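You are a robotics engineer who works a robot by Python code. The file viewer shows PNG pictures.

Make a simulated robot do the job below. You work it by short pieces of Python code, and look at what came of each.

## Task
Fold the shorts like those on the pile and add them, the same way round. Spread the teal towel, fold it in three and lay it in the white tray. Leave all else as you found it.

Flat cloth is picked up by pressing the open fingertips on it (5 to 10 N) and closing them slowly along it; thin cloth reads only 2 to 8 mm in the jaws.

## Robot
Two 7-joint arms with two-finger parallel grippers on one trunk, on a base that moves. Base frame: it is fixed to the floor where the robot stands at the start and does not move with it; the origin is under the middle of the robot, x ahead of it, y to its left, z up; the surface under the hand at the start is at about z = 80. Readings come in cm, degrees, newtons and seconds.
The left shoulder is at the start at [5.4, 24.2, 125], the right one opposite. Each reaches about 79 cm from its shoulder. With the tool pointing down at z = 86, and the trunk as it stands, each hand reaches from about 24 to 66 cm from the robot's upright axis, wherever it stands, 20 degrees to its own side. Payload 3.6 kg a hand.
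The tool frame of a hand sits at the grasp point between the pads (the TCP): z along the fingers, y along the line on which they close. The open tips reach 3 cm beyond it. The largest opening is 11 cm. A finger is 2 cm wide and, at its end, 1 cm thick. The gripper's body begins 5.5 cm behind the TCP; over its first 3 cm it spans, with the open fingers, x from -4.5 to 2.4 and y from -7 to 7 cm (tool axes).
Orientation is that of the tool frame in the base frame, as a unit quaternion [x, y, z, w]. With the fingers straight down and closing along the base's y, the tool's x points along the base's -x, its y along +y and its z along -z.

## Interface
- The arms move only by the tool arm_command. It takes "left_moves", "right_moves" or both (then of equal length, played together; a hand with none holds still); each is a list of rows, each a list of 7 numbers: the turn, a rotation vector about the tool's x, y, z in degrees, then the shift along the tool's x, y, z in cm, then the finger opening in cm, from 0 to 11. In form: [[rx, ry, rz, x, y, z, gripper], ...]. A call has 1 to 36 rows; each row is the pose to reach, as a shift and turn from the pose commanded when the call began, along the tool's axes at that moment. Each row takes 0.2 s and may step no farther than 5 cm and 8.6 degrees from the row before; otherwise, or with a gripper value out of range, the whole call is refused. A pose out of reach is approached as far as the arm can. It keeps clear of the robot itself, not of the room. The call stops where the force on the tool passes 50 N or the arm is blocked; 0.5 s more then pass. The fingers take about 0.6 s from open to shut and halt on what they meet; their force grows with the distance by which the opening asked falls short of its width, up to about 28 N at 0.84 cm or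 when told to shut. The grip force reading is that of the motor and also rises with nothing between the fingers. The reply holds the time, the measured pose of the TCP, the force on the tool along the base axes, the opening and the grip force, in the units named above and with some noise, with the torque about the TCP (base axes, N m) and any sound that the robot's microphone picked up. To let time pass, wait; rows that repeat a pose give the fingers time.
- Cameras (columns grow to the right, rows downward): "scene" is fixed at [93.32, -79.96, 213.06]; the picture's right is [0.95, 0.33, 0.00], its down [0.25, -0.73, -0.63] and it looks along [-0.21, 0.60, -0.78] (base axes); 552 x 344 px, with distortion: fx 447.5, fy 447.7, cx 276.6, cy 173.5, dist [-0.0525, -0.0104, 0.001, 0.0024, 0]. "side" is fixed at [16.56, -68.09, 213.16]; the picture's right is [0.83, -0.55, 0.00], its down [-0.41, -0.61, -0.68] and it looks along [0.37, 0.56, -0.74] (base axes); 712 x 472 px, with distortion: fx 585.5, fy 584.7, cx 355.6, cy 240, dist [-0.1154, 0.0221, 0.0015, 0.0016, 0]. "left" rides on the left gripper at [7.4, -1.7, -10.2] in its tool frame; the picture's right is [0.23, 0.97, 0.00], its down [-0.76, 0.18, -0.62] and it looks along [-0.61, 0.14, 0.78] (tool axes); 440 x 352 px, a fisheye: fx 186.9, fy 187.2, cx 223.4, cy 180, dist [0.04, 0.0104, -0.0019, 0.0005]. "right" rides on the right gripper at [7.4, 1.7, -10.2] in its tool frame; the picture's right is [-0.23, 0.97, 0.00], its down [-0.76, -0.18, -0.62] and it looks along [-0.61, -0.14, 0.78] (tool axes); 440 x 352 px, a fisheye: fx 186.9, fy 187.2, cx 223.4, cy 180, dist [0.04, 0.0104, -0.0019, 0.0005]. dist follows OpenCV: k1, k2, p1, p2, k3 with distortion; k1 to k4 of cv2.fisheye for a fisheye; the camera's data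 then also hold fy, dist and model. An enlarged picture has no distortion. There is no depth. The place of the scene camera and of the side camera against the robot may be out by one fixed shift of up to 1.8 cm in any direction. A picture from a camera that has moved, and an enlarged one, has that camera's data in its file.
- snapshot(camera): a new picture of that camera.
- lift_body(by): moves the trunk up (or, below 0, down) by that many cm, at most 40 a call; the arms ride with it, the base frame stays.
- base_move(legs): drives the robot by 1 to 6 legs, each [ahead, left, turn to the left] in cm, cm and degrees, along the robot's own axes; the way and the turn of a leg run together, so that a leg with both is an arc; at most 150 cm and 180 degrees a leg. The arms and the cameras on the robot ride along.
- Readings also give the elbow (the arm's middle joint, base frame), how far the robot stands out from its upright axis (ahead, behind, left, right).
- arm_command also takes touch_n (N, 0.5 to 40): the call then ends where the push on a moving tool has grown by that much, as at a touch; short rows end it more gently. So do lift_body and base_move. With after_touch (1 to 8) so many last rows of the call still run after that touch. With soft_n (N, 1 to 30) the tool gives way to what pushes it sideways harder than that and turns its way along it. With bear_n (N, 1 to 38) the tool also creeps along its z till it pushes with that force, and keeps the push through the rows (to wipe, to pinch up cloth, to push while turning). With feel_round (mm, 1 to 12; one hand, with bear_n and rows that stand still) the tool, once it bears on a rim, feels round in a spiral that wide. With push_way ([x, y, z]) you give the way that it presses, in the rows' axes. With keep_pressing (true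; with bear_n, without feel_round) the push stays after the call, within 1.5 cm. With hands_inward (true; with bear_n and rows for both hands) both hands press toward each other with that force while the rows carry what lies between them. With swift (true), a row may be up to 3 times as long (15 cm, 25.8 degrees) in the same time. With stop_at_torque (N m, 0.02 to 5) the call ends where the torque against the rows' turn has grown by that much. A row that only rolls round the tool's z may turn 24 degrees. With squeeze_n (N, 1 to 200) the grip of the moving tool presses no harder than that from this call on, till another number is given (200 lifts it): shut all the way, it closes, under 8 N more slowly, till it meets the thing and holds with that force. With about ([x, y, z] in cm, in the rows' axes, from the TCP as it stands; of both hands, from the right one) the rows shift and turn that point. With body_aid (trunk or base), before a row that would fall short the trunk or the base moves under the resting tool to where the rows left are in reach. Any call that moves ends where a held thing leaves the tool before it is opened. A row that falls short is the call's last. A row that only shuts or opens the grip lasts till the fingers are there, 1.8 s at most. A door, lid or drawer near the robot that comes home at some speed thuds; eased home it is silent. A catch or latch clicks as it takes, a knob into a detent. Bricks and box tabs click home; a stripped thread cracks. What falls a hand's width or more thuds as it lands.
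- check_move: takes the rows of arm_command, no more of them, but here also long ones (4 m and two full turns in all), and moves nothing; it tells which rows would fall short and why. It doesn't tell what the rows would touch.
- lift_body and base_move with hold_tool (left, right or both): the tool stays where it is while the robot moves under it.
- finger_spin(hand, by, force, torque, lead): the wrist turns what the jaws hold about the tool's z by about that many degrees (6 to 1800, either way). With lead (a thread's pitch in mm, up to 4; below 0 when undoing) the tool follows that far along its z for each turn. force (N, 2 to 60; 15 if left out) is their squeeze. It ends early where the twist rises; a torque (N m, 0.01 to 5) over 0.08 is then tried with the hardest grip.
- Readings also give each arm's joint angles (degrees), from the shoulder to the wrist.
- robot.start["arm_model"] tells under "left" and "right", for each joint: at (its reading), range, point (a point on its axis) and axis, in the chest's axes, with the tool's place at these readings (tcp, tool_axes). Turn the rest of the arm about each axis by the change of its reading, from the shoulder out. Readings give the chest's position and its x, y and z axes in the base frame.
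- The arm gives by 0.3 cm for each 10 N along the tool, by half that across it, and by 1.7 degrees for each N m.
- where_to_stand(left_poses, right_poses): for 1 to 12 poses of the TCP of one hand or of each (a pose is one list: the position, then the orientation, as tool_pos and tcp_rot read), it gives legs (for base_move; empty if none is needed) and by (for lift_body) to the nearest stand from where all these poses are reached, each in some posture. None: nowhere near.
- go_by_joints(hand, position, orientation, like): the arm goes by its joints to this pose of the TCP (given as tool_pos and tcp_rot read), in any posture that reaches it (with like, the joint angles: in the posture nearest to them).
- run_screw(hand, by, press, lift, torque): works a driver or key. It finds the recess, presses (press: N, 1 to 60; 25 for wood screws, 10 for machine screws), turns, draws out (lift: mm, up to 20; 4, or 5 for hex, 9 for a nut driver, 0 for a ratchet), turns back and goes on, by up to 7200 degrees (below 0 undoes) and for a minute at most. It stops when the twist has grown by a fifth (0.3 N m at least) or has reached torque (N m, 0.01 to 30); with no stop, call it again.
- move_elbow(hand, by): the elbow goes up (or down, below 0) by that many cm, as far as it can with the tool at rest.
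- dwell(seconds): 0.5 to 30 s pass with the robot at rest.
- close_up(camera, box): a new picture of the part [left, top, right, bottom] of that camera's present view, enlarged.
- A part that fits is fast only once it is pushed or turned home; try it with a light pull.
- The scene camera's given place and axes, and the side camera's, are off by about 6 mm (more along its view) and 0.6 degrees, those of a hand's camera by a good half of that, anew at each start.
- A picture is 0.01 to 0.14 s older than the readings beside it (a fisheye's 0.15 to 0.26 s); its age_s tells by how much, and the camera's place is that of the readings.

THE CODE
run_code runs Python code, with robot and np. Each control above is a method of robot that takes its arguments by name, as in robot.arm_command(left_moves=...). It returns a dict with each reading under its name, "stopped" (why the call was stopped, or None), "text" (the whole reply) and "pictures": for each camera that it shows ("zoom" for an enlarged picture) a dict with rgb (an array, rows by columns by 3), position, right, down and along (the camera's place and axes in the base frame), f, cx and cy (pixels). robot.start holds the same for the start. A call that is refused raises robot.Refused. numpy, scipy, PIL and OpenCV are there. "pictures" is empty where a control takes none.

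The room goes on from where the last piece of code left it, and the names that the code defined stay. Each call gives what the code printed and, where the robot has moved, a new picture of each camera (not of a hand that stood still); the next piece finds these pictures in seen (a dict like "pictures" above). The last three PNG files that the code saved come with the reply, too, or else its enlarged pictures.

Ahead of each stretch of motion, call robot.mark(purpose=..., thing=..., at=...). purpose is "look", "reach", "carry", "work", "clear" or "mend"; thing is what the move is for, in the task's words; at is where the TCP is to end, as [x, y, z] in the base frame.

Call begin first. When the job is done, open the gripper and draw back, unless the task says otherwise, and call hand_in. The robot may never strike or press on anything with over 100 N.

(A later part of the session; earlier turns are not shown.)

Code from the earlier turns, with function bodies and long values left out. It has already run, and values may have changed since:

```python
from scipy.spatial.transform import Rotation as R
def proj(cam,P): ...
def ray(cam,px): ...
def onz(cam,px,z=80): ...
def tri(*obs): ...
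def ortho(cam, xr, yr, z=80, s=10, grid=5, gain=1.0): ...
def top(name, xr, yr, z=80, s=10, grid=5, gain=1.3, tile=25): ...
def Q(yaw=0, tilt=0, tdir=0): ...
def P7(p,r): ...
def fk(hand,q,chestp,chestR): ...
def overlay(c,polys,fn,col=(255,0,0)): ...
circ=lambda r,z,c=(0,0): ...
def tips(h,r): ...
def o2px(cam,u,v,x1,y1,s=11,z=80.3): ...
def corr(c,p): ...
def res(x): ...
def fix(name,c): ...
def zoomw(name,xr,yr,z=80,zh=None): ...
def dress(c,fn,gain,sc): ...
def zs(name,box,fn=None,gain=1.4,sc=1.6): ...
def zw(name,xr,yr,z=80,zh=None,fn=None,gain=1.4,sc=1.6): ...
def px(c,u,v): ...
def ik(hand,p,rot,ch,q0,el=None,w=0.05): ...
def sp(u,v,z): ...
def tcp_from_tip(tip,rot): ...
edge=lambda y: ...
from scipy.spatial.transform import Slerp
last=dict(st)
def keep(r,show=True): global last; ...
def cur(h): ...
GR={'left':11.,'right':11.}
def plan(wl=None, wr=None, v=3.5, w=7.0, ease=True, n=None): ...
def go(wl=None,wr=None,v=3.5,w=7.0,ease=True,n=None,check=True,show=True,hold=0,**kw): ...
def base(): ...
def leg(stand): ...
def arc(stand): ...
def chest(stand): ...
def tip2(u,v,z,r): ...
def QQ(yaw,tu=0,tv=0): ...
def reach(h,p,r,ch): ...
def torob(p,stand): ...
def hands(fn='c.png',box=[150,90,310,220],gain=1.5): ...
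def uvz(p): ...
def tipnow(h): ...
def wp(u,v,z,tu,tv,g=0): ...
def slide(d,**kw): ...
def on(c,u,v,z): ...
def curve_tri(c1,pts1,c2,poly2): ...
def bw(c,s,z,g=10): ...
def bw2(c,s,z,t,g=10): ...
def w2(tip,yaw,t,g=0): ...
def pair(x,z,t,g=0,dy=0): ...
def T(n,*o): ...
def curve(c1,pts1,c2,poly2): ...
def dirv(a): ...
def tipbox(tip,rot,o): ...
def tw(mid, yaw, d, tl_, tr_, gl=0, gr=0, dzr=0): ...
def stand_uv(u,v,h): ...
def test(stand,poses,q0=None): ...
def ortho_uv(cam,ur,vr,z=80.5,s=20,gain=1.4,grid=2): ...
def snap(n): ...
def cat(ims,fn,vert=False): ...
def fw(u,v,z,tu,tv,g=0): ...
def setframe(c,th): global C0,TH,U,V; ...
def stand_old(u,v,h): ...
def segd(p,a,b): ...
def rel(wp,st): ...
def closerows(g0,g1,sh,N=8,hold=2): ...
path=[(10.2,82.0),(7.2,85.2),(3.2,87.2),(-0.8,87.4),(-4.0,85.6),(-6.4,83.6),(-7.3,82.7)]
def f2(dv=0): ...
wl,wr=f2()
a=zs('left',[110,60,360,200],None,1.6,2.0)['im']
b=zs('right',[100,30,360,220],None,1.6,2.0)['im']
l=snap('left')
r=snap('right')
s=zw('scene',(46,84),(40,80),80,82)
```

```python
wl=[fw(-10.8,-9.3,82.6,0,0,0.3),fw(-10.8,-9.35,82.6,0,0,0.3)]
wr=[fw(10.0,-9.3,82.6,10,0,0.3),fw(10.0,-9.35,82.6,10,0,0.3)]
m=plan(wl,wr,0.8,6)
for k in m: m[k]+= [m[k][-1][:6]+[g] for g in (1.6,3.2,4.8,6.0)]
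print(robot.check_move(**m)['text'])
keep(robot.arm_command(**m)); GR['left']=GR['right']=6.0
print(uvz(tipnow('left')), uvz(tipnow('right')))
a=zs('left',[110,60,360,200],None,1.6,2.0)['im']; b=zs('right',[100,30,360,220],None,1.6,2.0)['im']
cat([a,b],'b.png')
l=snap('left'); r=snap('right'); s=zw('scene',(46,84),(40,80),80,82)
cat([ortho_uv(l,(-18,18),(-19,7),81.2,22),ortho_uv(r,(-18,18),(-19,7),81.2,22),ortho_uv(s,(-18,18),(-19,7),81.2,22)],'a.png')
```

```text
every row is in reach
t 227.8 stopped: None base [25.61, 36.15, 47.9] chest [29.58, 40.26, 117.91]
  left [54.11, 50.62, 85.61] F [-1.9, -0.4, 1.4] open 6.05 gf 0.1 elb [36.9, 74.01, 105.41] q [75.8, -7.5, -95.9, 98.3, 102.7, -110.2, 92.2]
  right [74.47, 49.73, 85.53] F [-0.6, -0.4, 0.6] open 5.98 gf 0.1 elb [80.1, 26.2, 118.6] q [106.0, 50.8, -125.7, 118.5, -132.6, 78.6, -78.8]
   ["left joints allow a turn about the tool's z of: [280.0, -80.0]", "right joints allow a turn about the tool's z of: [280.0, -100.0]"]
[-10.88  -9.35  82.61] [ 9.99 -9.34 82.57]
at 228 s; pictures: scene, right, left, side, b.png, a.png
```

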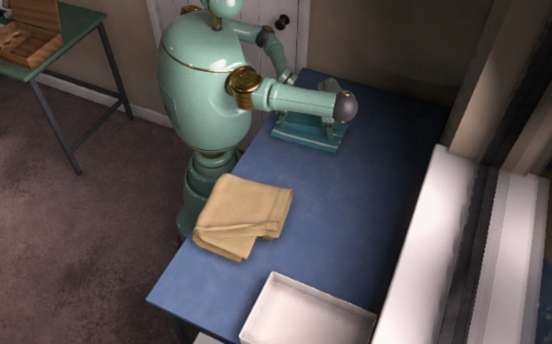

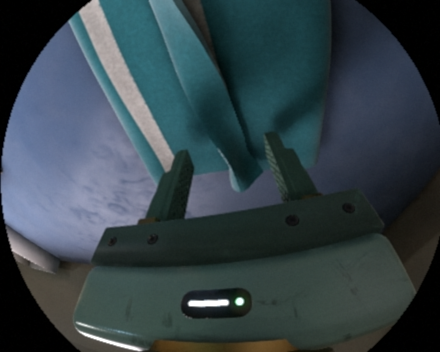

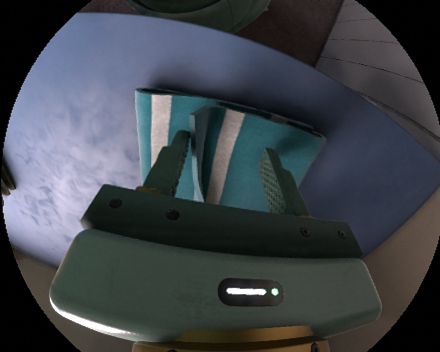

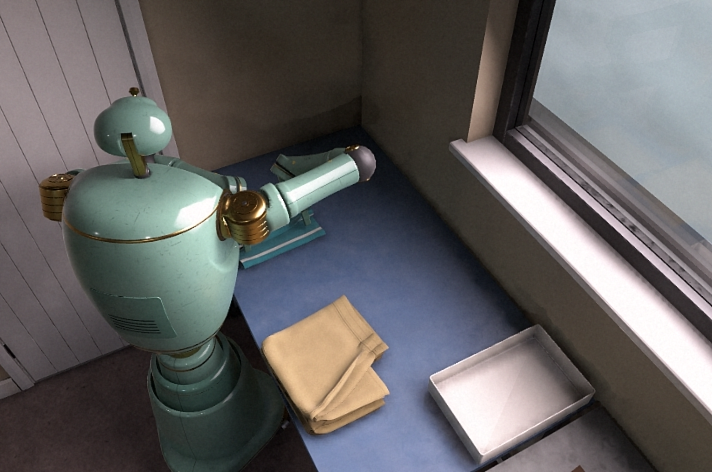

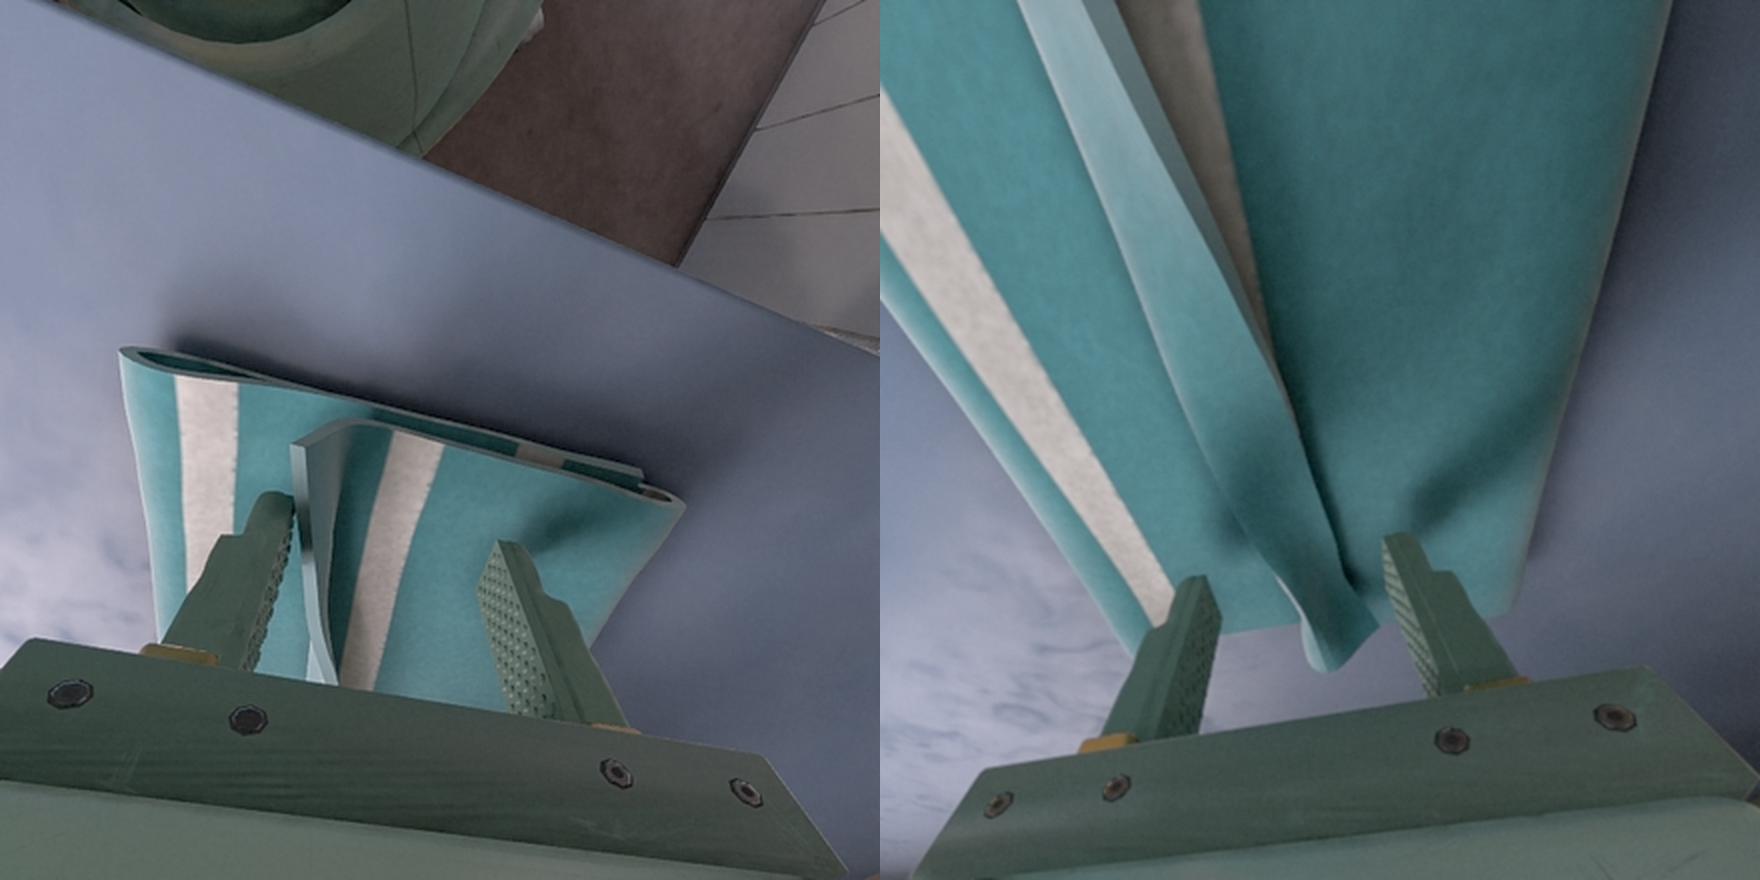

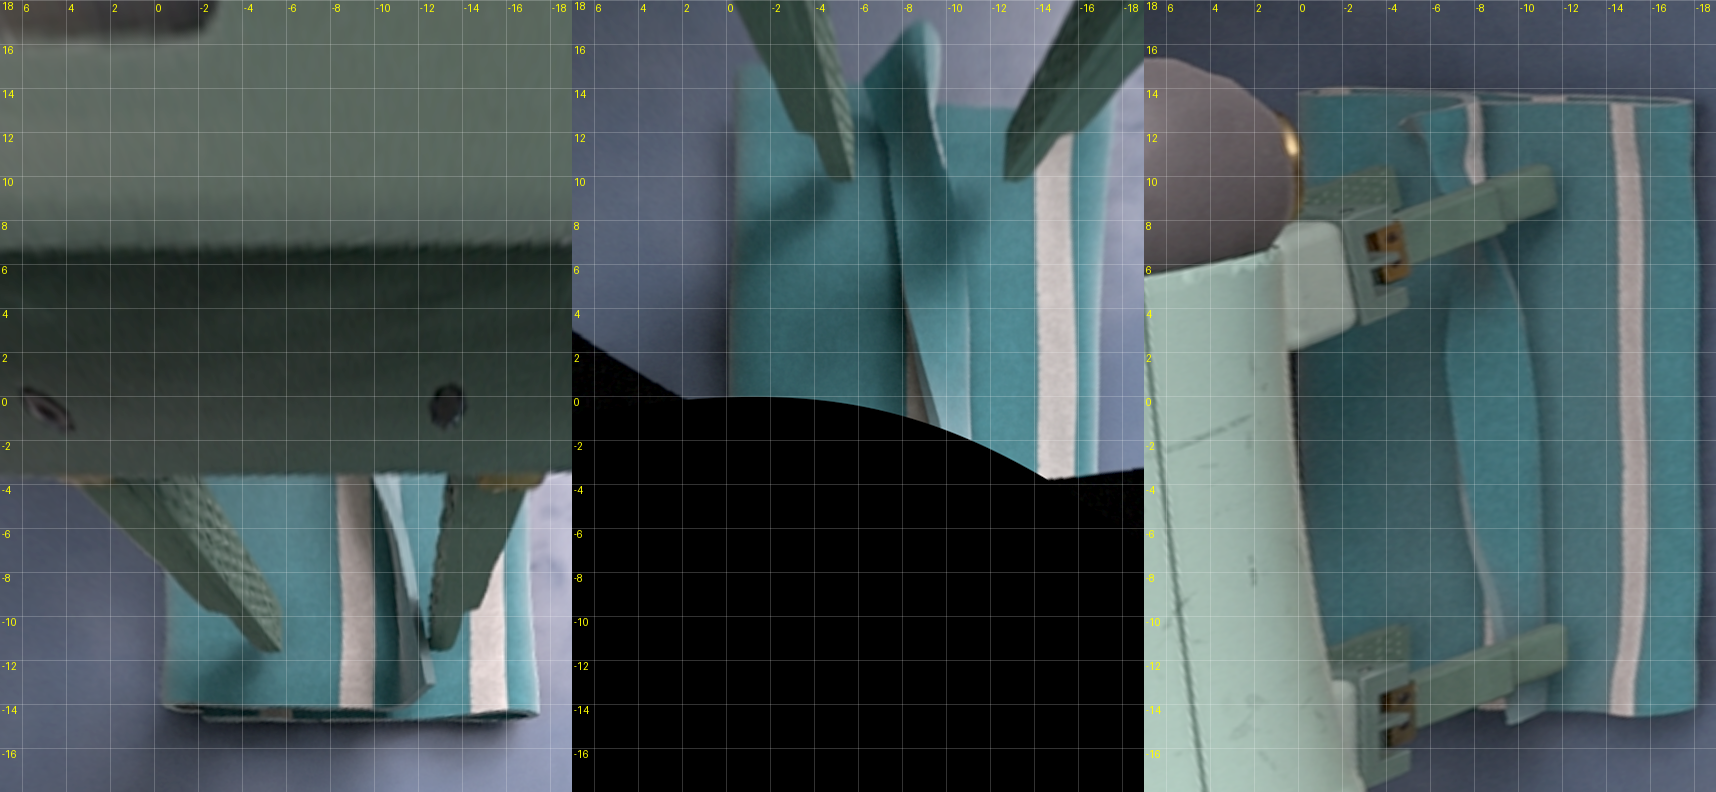

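```python
a=zs('left',[165,85,285,205],None,1.6,2.0); b=zs('right',[165,95,295,215],None,1.6,2.0)
cat([a['im'],b['im']],'b.png')
c=zw('scene',(70,82),(42,62),80,84,None,1.5,2.2); c['im'].save('a.png')
d=zs('left',[270,105,340,165],None,1.6,2.0); e=zw('scene',(76,81),(54,62),80,82,None,1.6,2.0)
cat([d['im'],e['im']],'c.png')
```

```text
at 228 s; pictures: b.png, a.png, c.png
```

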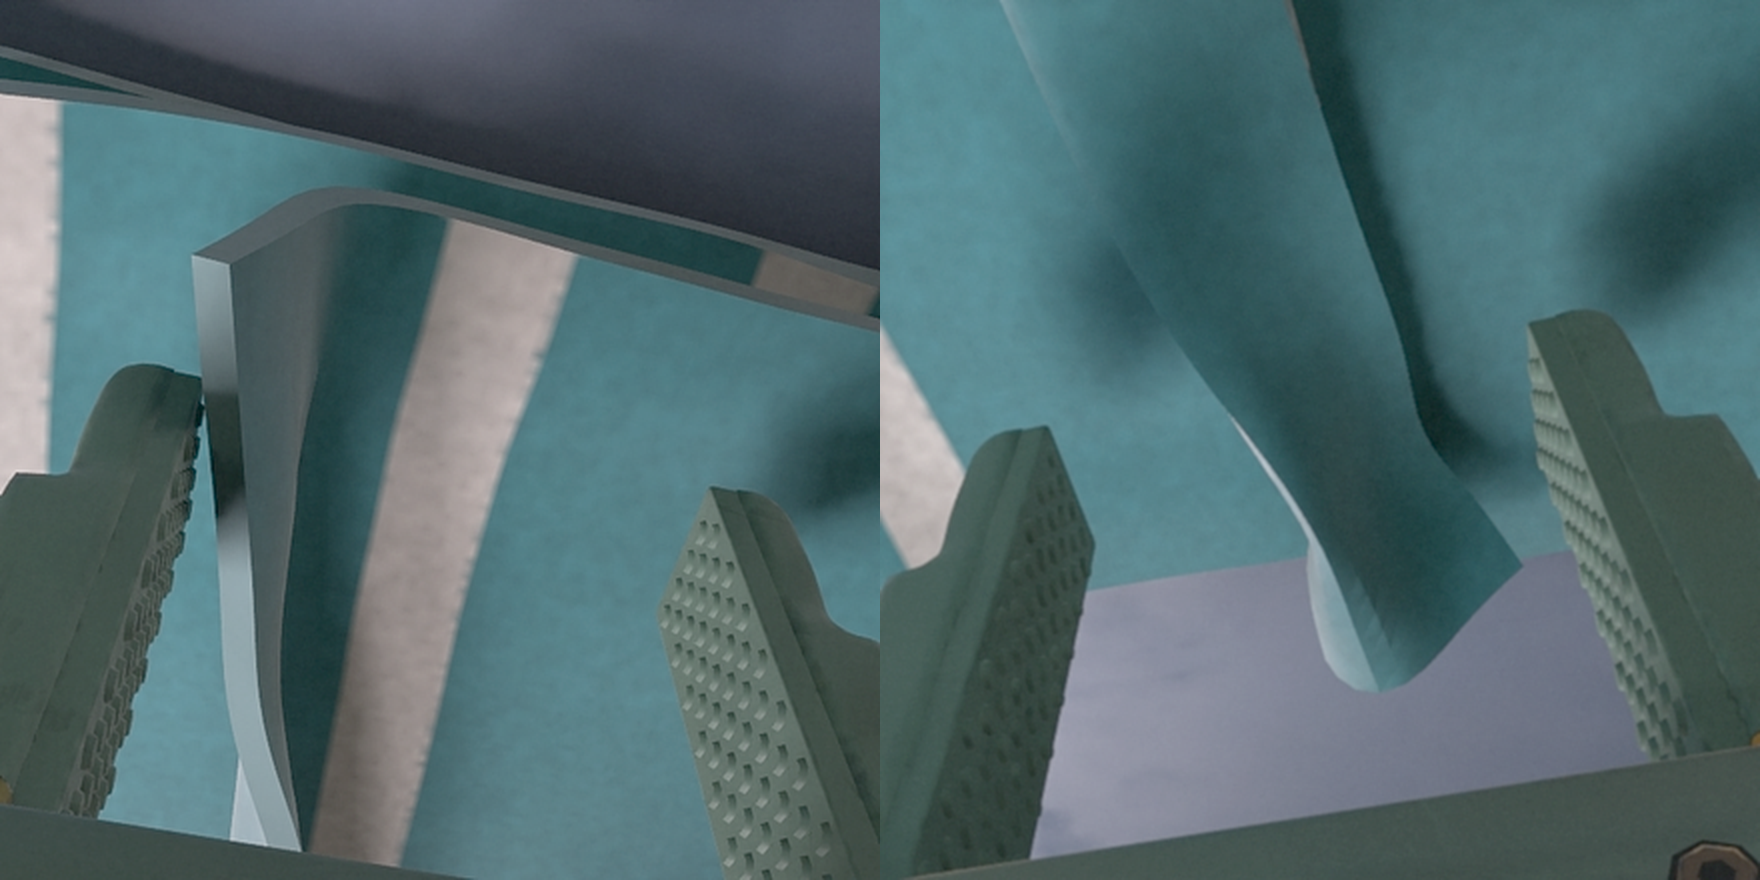

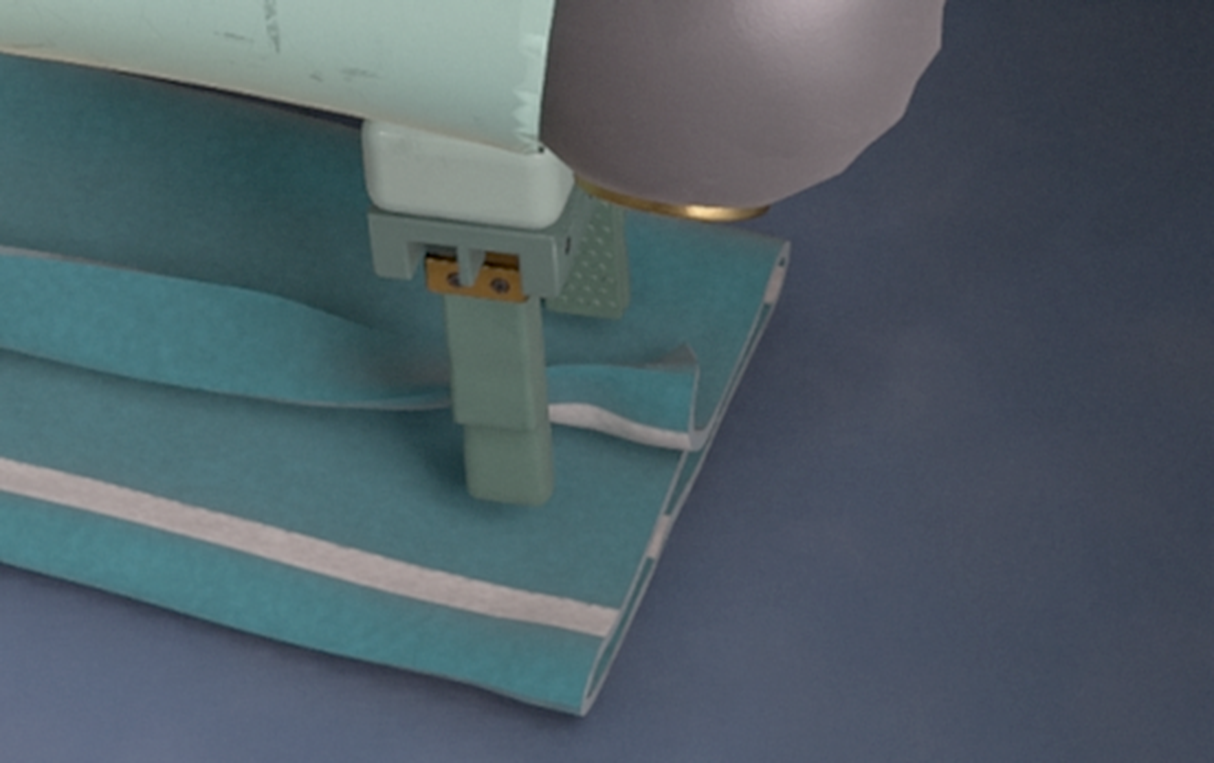

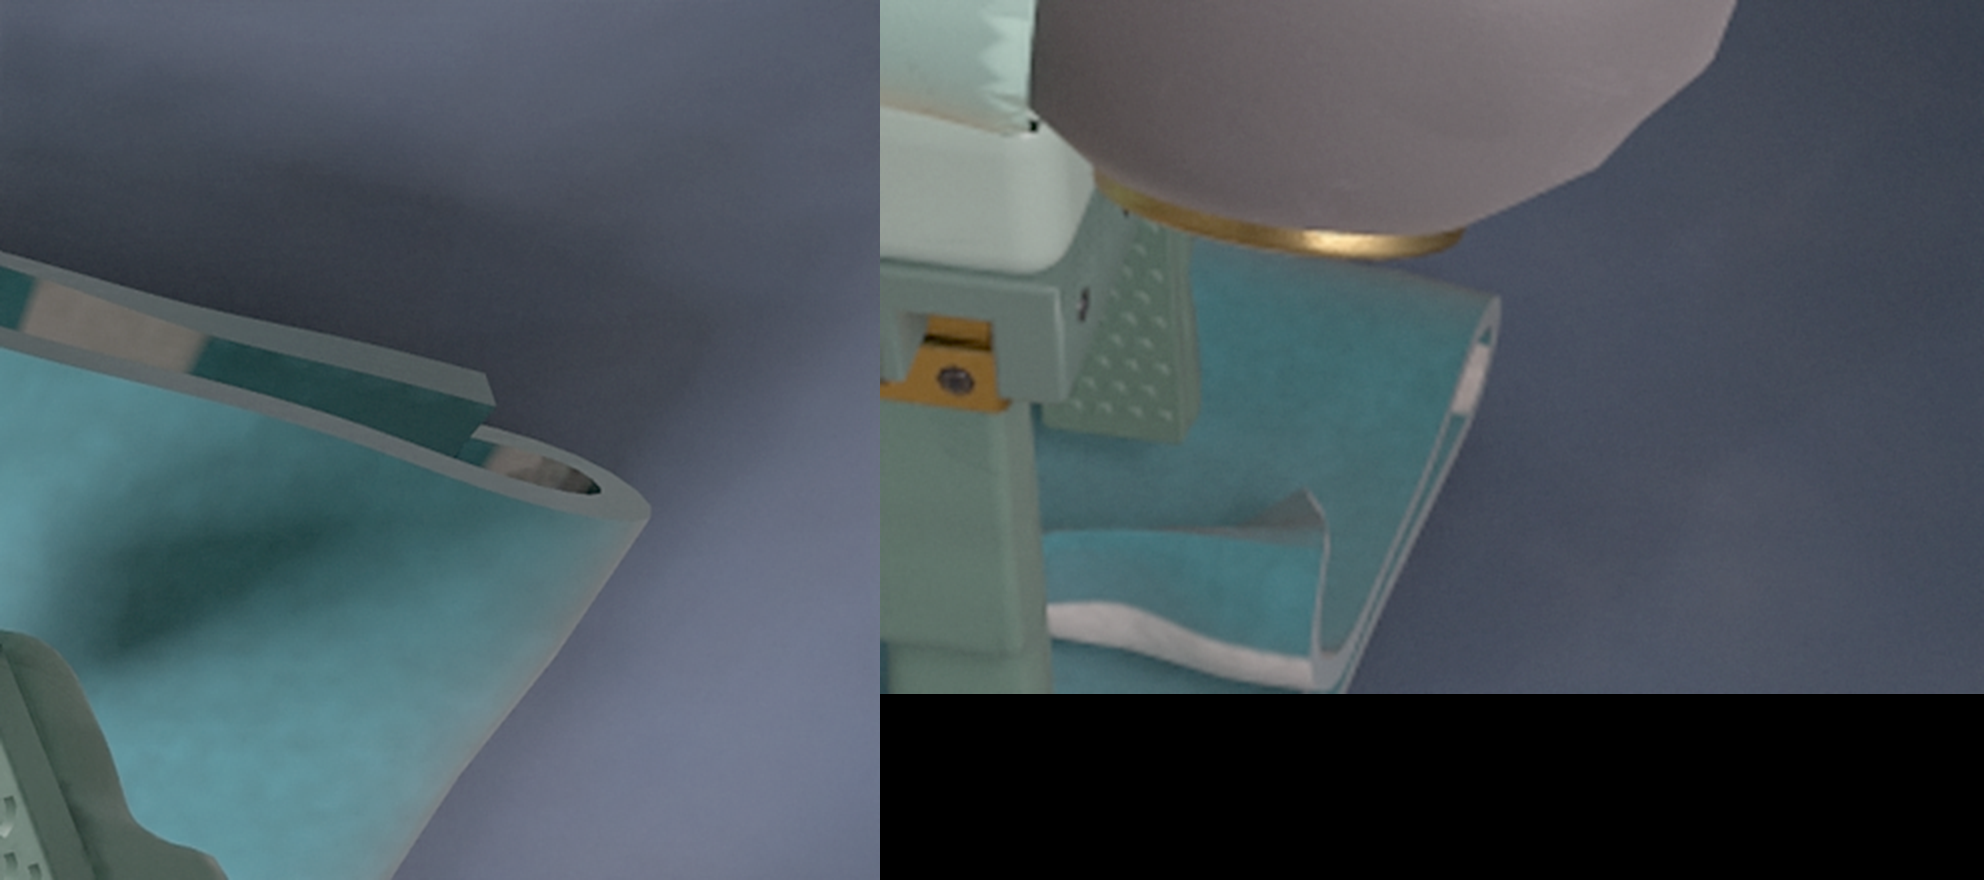

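```python
def jaw(u,tr,ld,z,tu): return fw(u,(tr+ld)/2,z,tu,0,abs(tr-ld))
Rr=[(-6.6,-12.5,82.1),(-8,-13.3,81.95),(-9.6,-13.6,81.95),(-10.7,-13.2,82.0),(-10.9,-12.1,82.0),(-10.9,-11.0,82.0)]
Ll=[(-6.6,-12.4,82.2),(-7.8,-12.5,82.0),(-9.0,-12.5,82.0),(-10.1,-12.3,82.0),(-10.6,-11.7,82.0),(-10.8,-10.9,82.0)]
def rows_for(h,wps,sub=2):
    p0,r0=cur(h); pts=[(p0,r0,GR[h])]+wps; out=[]
    for a,b in zip(pts,pts[1:]):
        for k in range(1,sub+1):
            t=k/sub; p=a[0]+(b[0]-a[0])*t; rr=Slerp([0,1],R.concatenate([a[1],b[1]]))(t)
            out.append(list(np.round(np.r_[np.degrees((r0.inv()*rr).as_rotvec()),r0.inv().apply(p-p0),a[2]+(b[2]-a[2])*t],3)))
    return [[float(x) for x in r] for r in out]
m=dict(left_moves=rows_for('left',[jaw(-10.85,*x,0) for x in Ll]),right_moves=rows_for('right',[jaw(9.6,*x,10) for x in Rr]))
c=robot.check_move(**m)['text']; print(c)
if 'every row is in reach' in c:
    robot.mark(purpose="mend",thing="teal towel",at=[float(x) for x in jaw(9.6,*Rr[-1],10)[0]])
    keep(robot.arm_command(**m)); GR['left']=GR['right']=0.1
print(uvz(tipnow('left')), uvz(tipnow('right')))
a=zs('left',[140,70,330,200],None,1.6,2.0)['im']; b=zs('right',[130,50,330,220],None,1.6,2.0)['im']
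cat([a,b],'b.png')
l=snap('left'); r=snap('right'); s=zw('scene',(46,84),(38,70),80,82)
cat([ortho_uv(l,(-18,18),(-21,5),81.2,22),ortho_uv(r,(-18,18),(-21,5),81.2,22),ortho_uv(s,(-18,18),(-21,5),81.2,22)],'a.png')
```

```text
every row is in reach
t 231.3 stopped: None base [25.61, 36.15, 47.9] chest [29.58, 40.24, 117.91]
  left [54.09, 49.07, 84.98] F [-2.0, -0.5, 1.1] open 0.31 gf 28.1 elb [37.61, 72.81, 105.1] q [75.2, -10.0, -97.2, 96.8, 102.0, -109.8, 93.6]
  right [73.96, 48.09, 85.0] F [-0.7, -0.5, 0.2] open 0.44 gf 28.0 elb [80.09, 25.11, 118.31] q [105.7, 52.7, -127.1, 121.5, -135.9, 78.9, -76.9]
   ["left joints allow a turn about the tool's z of: [270.0, -80.0]", "right joints allow a turn about the tool's z of: [280.0, -100.0]"]
[-10.85 -10.88  81.98] [  9.58 -11.01  82.05]
at 231 s; pictures: scene, right, left, side, b.png, a.png
```

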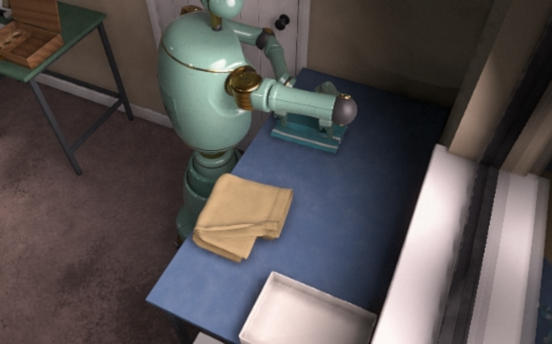

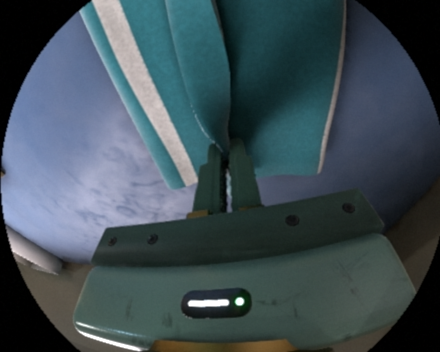

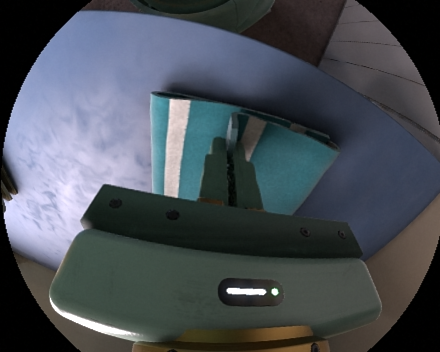

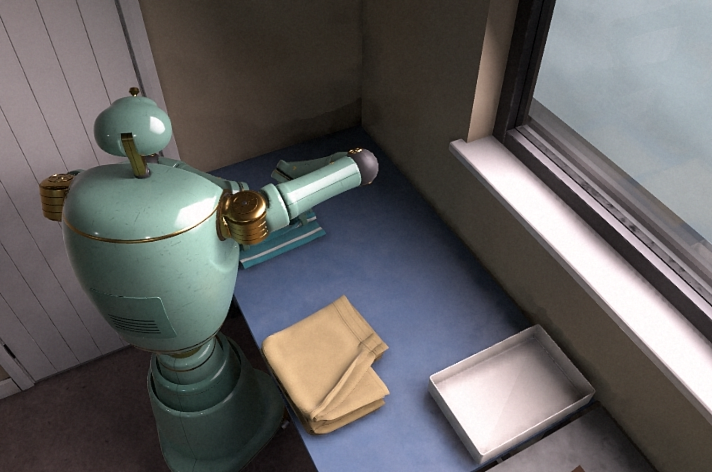

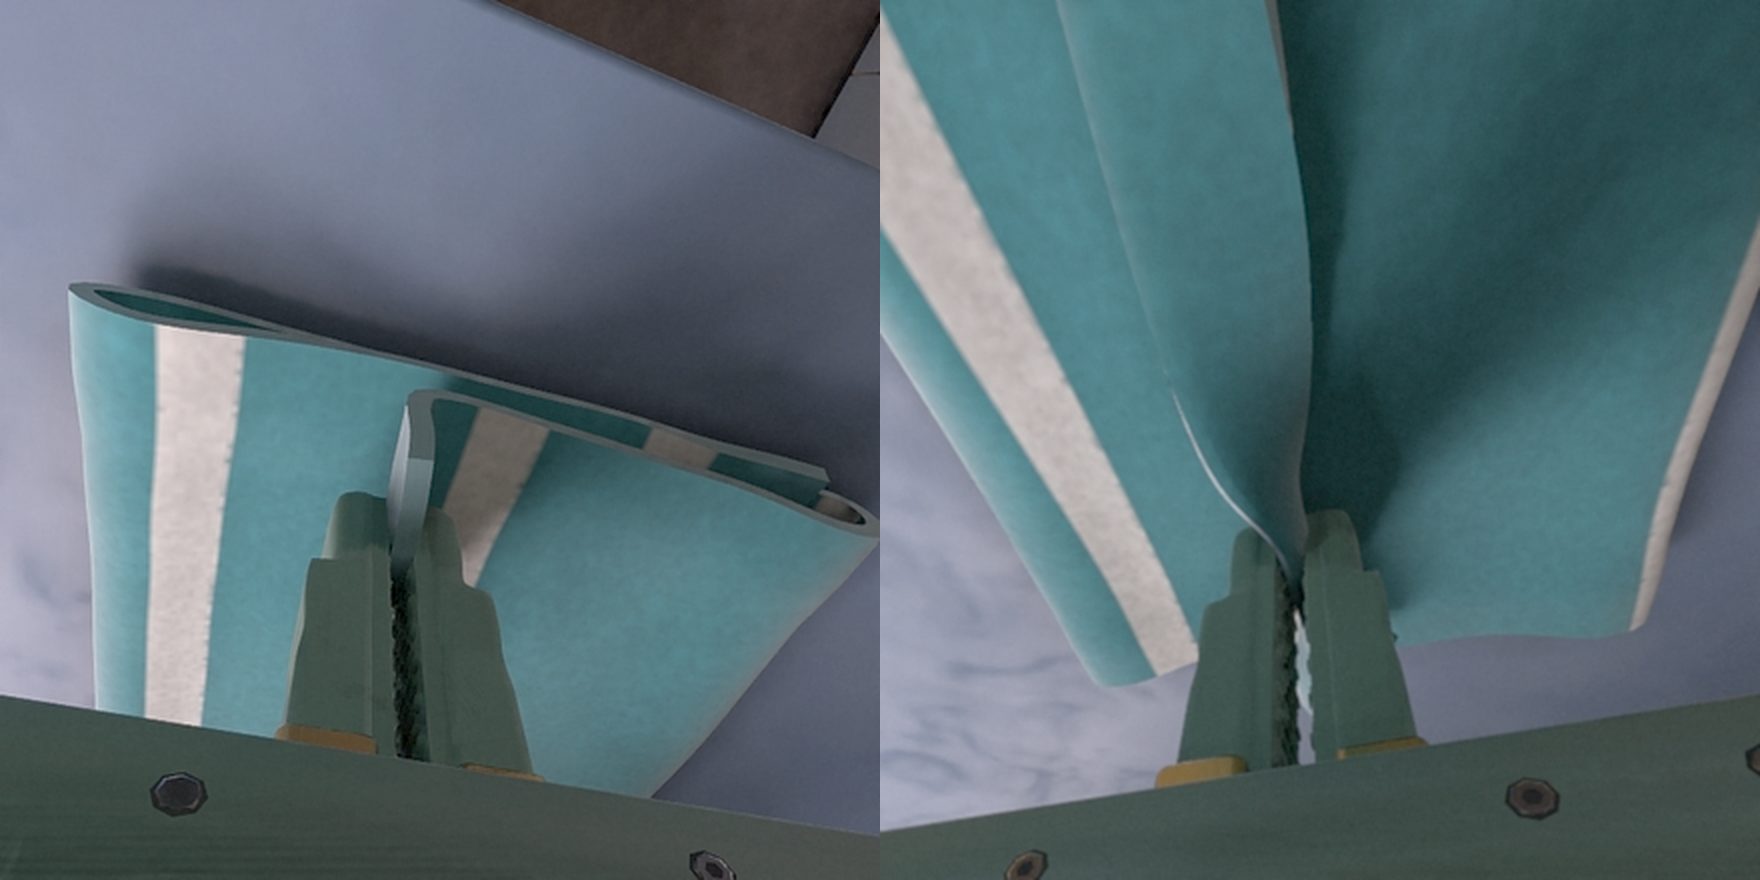

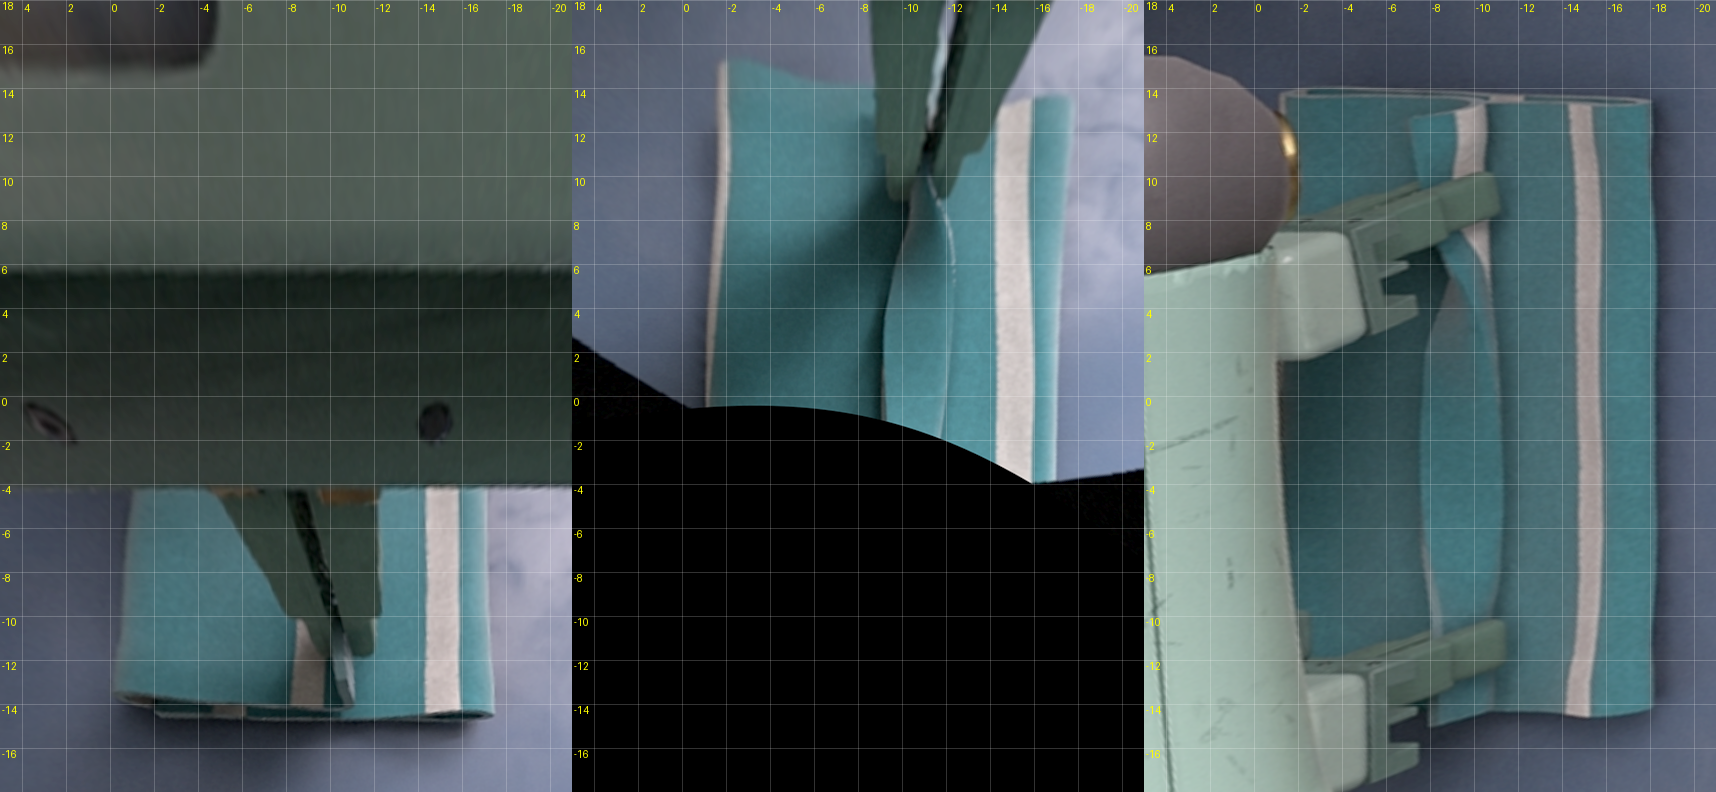

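```python
wl=[fw(-10.85,-11.1,83.4,0,0,0.1),fw(-10.85,-12.1,83.2,0,0,0.1),fw(-10.85,-13.1,82.1,0,0,0.1)]
m=plan(wl,None,0.7,6)
m['right_moves']=[[0,0,0,0,0,0,0.35]]*len(m['left_moves'])
c=robot.check_move(**m)['text']; print(c)
if 'every row is in reach' in c:
    robot.mark(purpose="mend",thing="teal towel",at=[float(x) for x in wl[-1][0]])
    keep(robot.arm_command(**m)); GR['right']=0.35
print(uvz(tipnow('left')), uvz(tipnow('right')))
a=zs('left',[140,70,360,200],None,1.6,2.0)['im']; b=zs('right',[130,50,350,220],None,1.6,2.0)['im']
cat([a,b],'b.png')
l=snap('left'); r=snap('right'); s=zw('scene',(46,84),(38,70),80,82)
cat([ortho_uv(l,(-18,18),(-21,5),81.2,22),ortho_uv(r,(-18,18),(-21,5),81.2,22),ortho_uv(s,(-18,18),(-21,5),81.2,22)],'a.png')
```

```text
every row is in reach
t 233.3 stopped: None base [25.61, 36.15, 47.9] chest [29.58, 40.25, 117.91]
  left [53.97, 46.84, 85.07] F [-1.3, -0.4, 1.7] open 0.31 gf 27.7 elb [38.5, 71.17, 105.41] q [75.4, -13.3, -98.4, 95.8, 102.3, -109.4, 96.0]
  right [74.0, 48.11, 84.95] F [-0.8, -0.5, 0.3] open 0.58 gf 6.2 elb [80.09, 25.2, 118.31] q [105.6, 52.7, -127.1, 121.4, -135.9, 78.8, -77.0]
   ["left joints allow a turn about the tool's z of: [270.0, -80.0]", "right joints allow a turn about the tool's z of: [280.0, -100.0]"]
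[-10.87 -13.12  82.07] [  9.62 -10.99  82.  ]
at 234 s; pictures: scene, left, side, b.png, a.png
```

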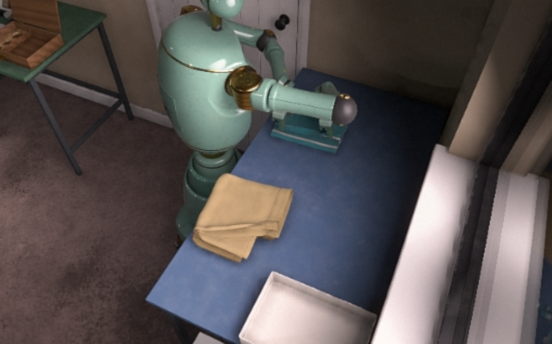

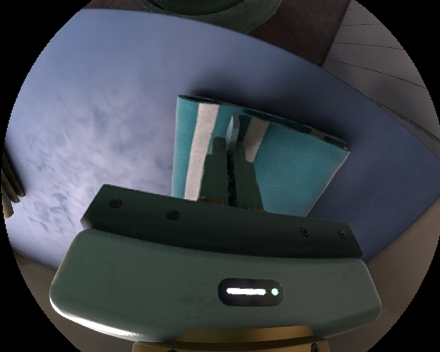

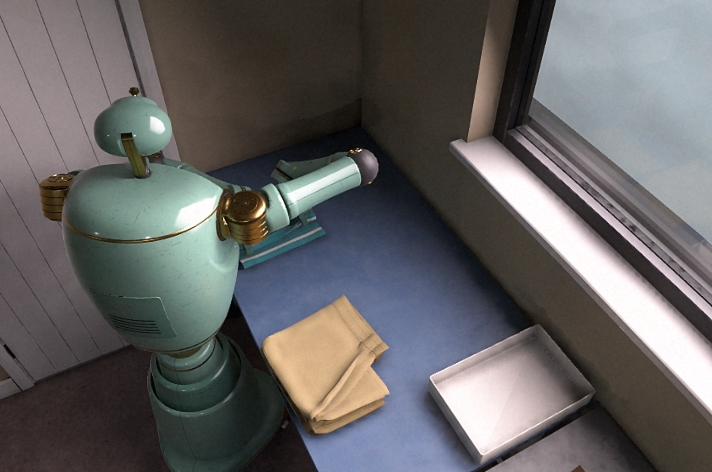

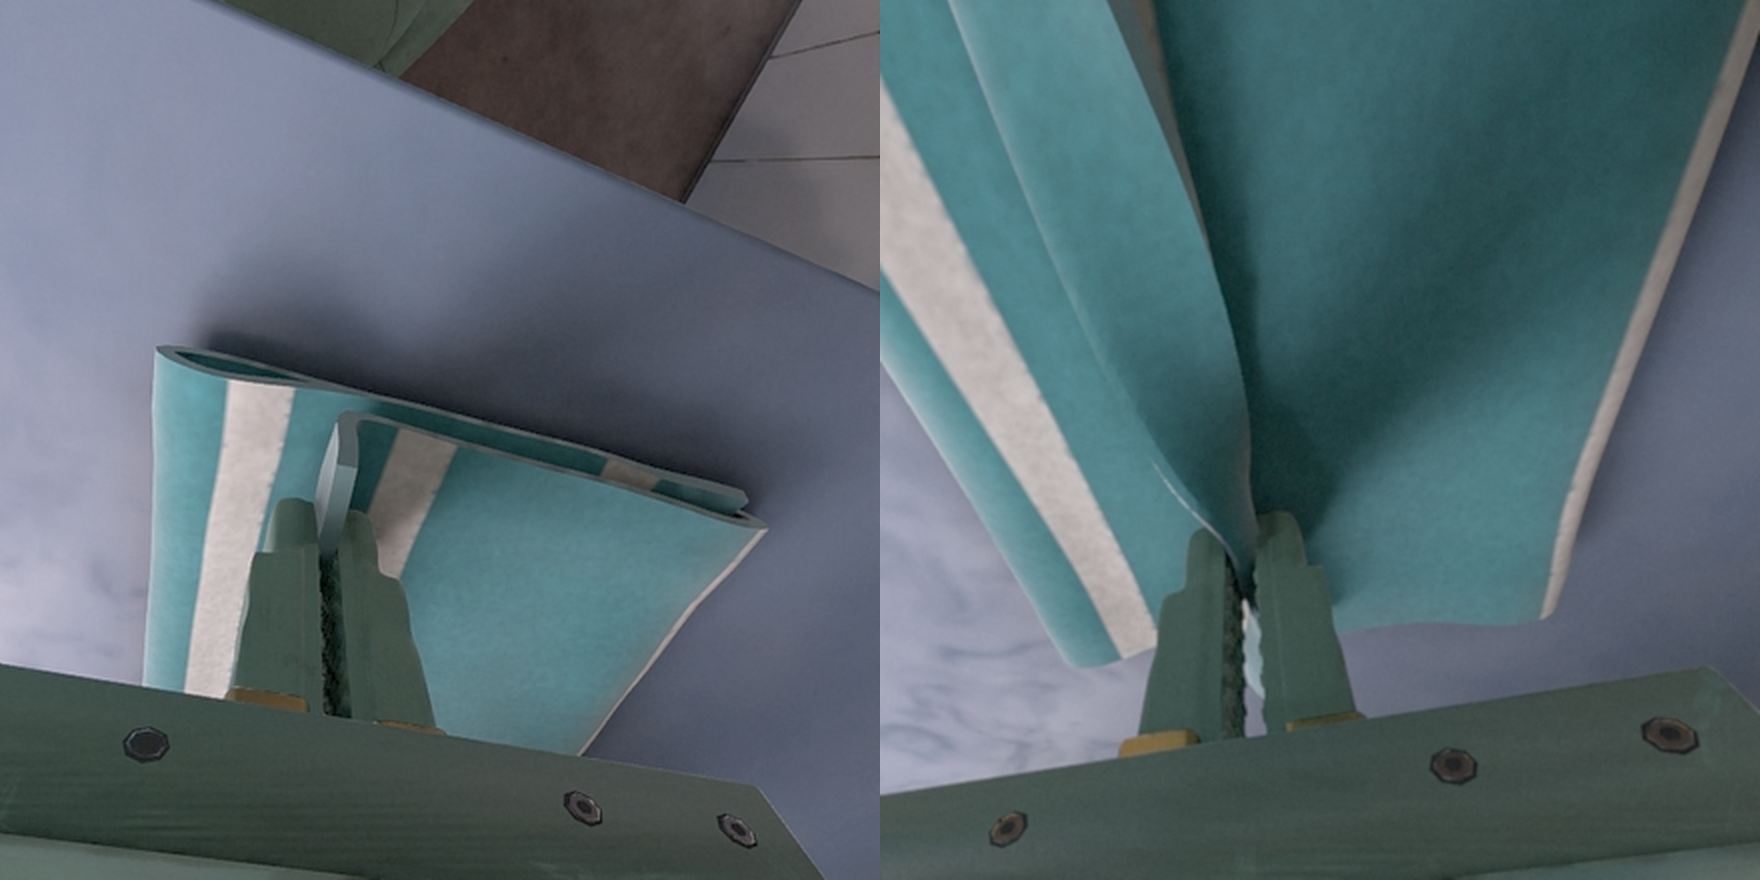

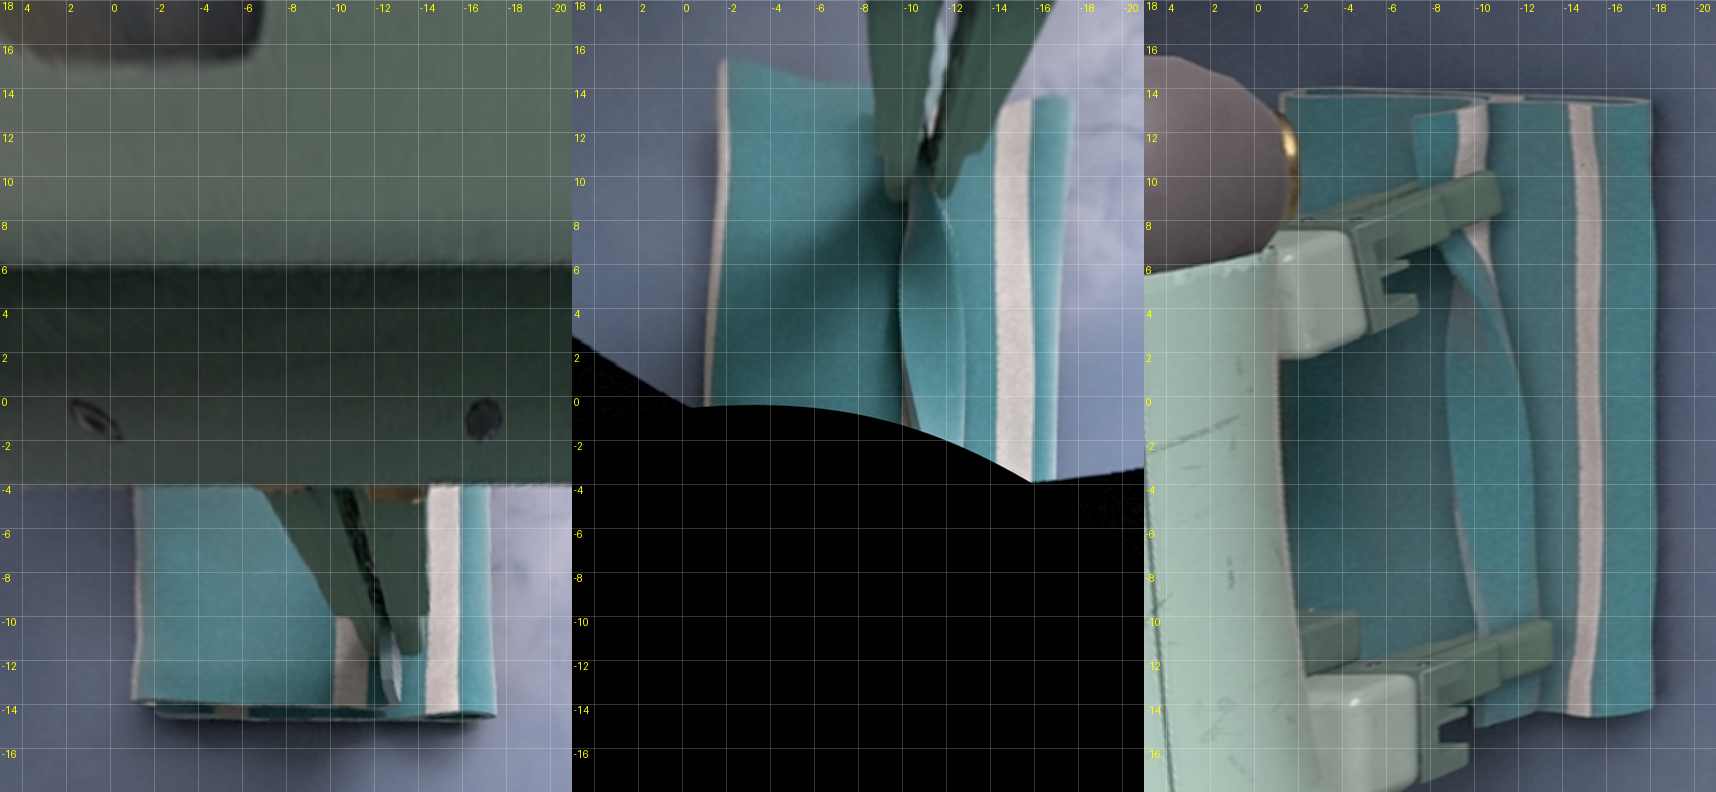

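```python
robot.mark(purpose="clear",thing="teal towel",at=[float(x) for x in fw(9.6,-11.0,82.6,10,0,8)[0]])
go([fw(-10.85,-13.2,82.3,0,0,2.0),fw(-10.85,-13.3,82.7,0,0,8)],[fw(9.6,-11.0,82.3,10,0,2.0),fw(9.6,-11.0,82.7,10,0,8)],n=6,ease=False)
print(uvz(tipnow('left')), uvz(tipnow('right')))
a=zs('left',[140,70,360,200],None,1.6,2.0)['im']; b=zs('right',[130,50,350,220],None,1.6,2.0)['im']
cat([a,b],'b.png')
l=snap('left'); r=snap('right'); s=zw('scene',(46,84),(38,70),80,82)
cat([ortho_uv(l,(-18,18),(-21,5),81.2,22),ortho_uv(r,(-18,18),(-21,5),81.2,22),ortho_uv(s,(-18,18),(-21,5),81.2,22)],'a.png')
c=zw('scene',(68,82),(40,60),80,84,None,1.5,2.2); c['im'].save('c.png')
```

```text
t 236.0 stopped: None base [25.61, 36.15, 47.9] chest [29.58, 40.25, 117.91]
  left [53.97, 46.7, 85.75] F [-1.6, -0.3, 1.5] open 7.96 gf 0.0 elb [38.6, 71.39, 105.68] q [76.1, -13.4, -98.0, 96.8, 102.6, -109.5, 96.2]
  right [73.98, 48.16, 85.72] F [-0.7, -0.2, 0.2] open 7.99 gf 0.0 elb [80.1, 25.01, 118.7] q [106.7, 53.0, -126.8, 121.9, -135.0, 79.8, -77.5]
   ["left joints allow a turn about the tool's z of: [280.0, -80.0]", "right joints allow a turn about the tool's z of: [280.0, -100.0]"]
[-10.84 -13.26  82.75] [  9.6  -10.95  82.77]
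at 236 s; pictures: scene, right, left, side, b.png, a.png, c.png
```

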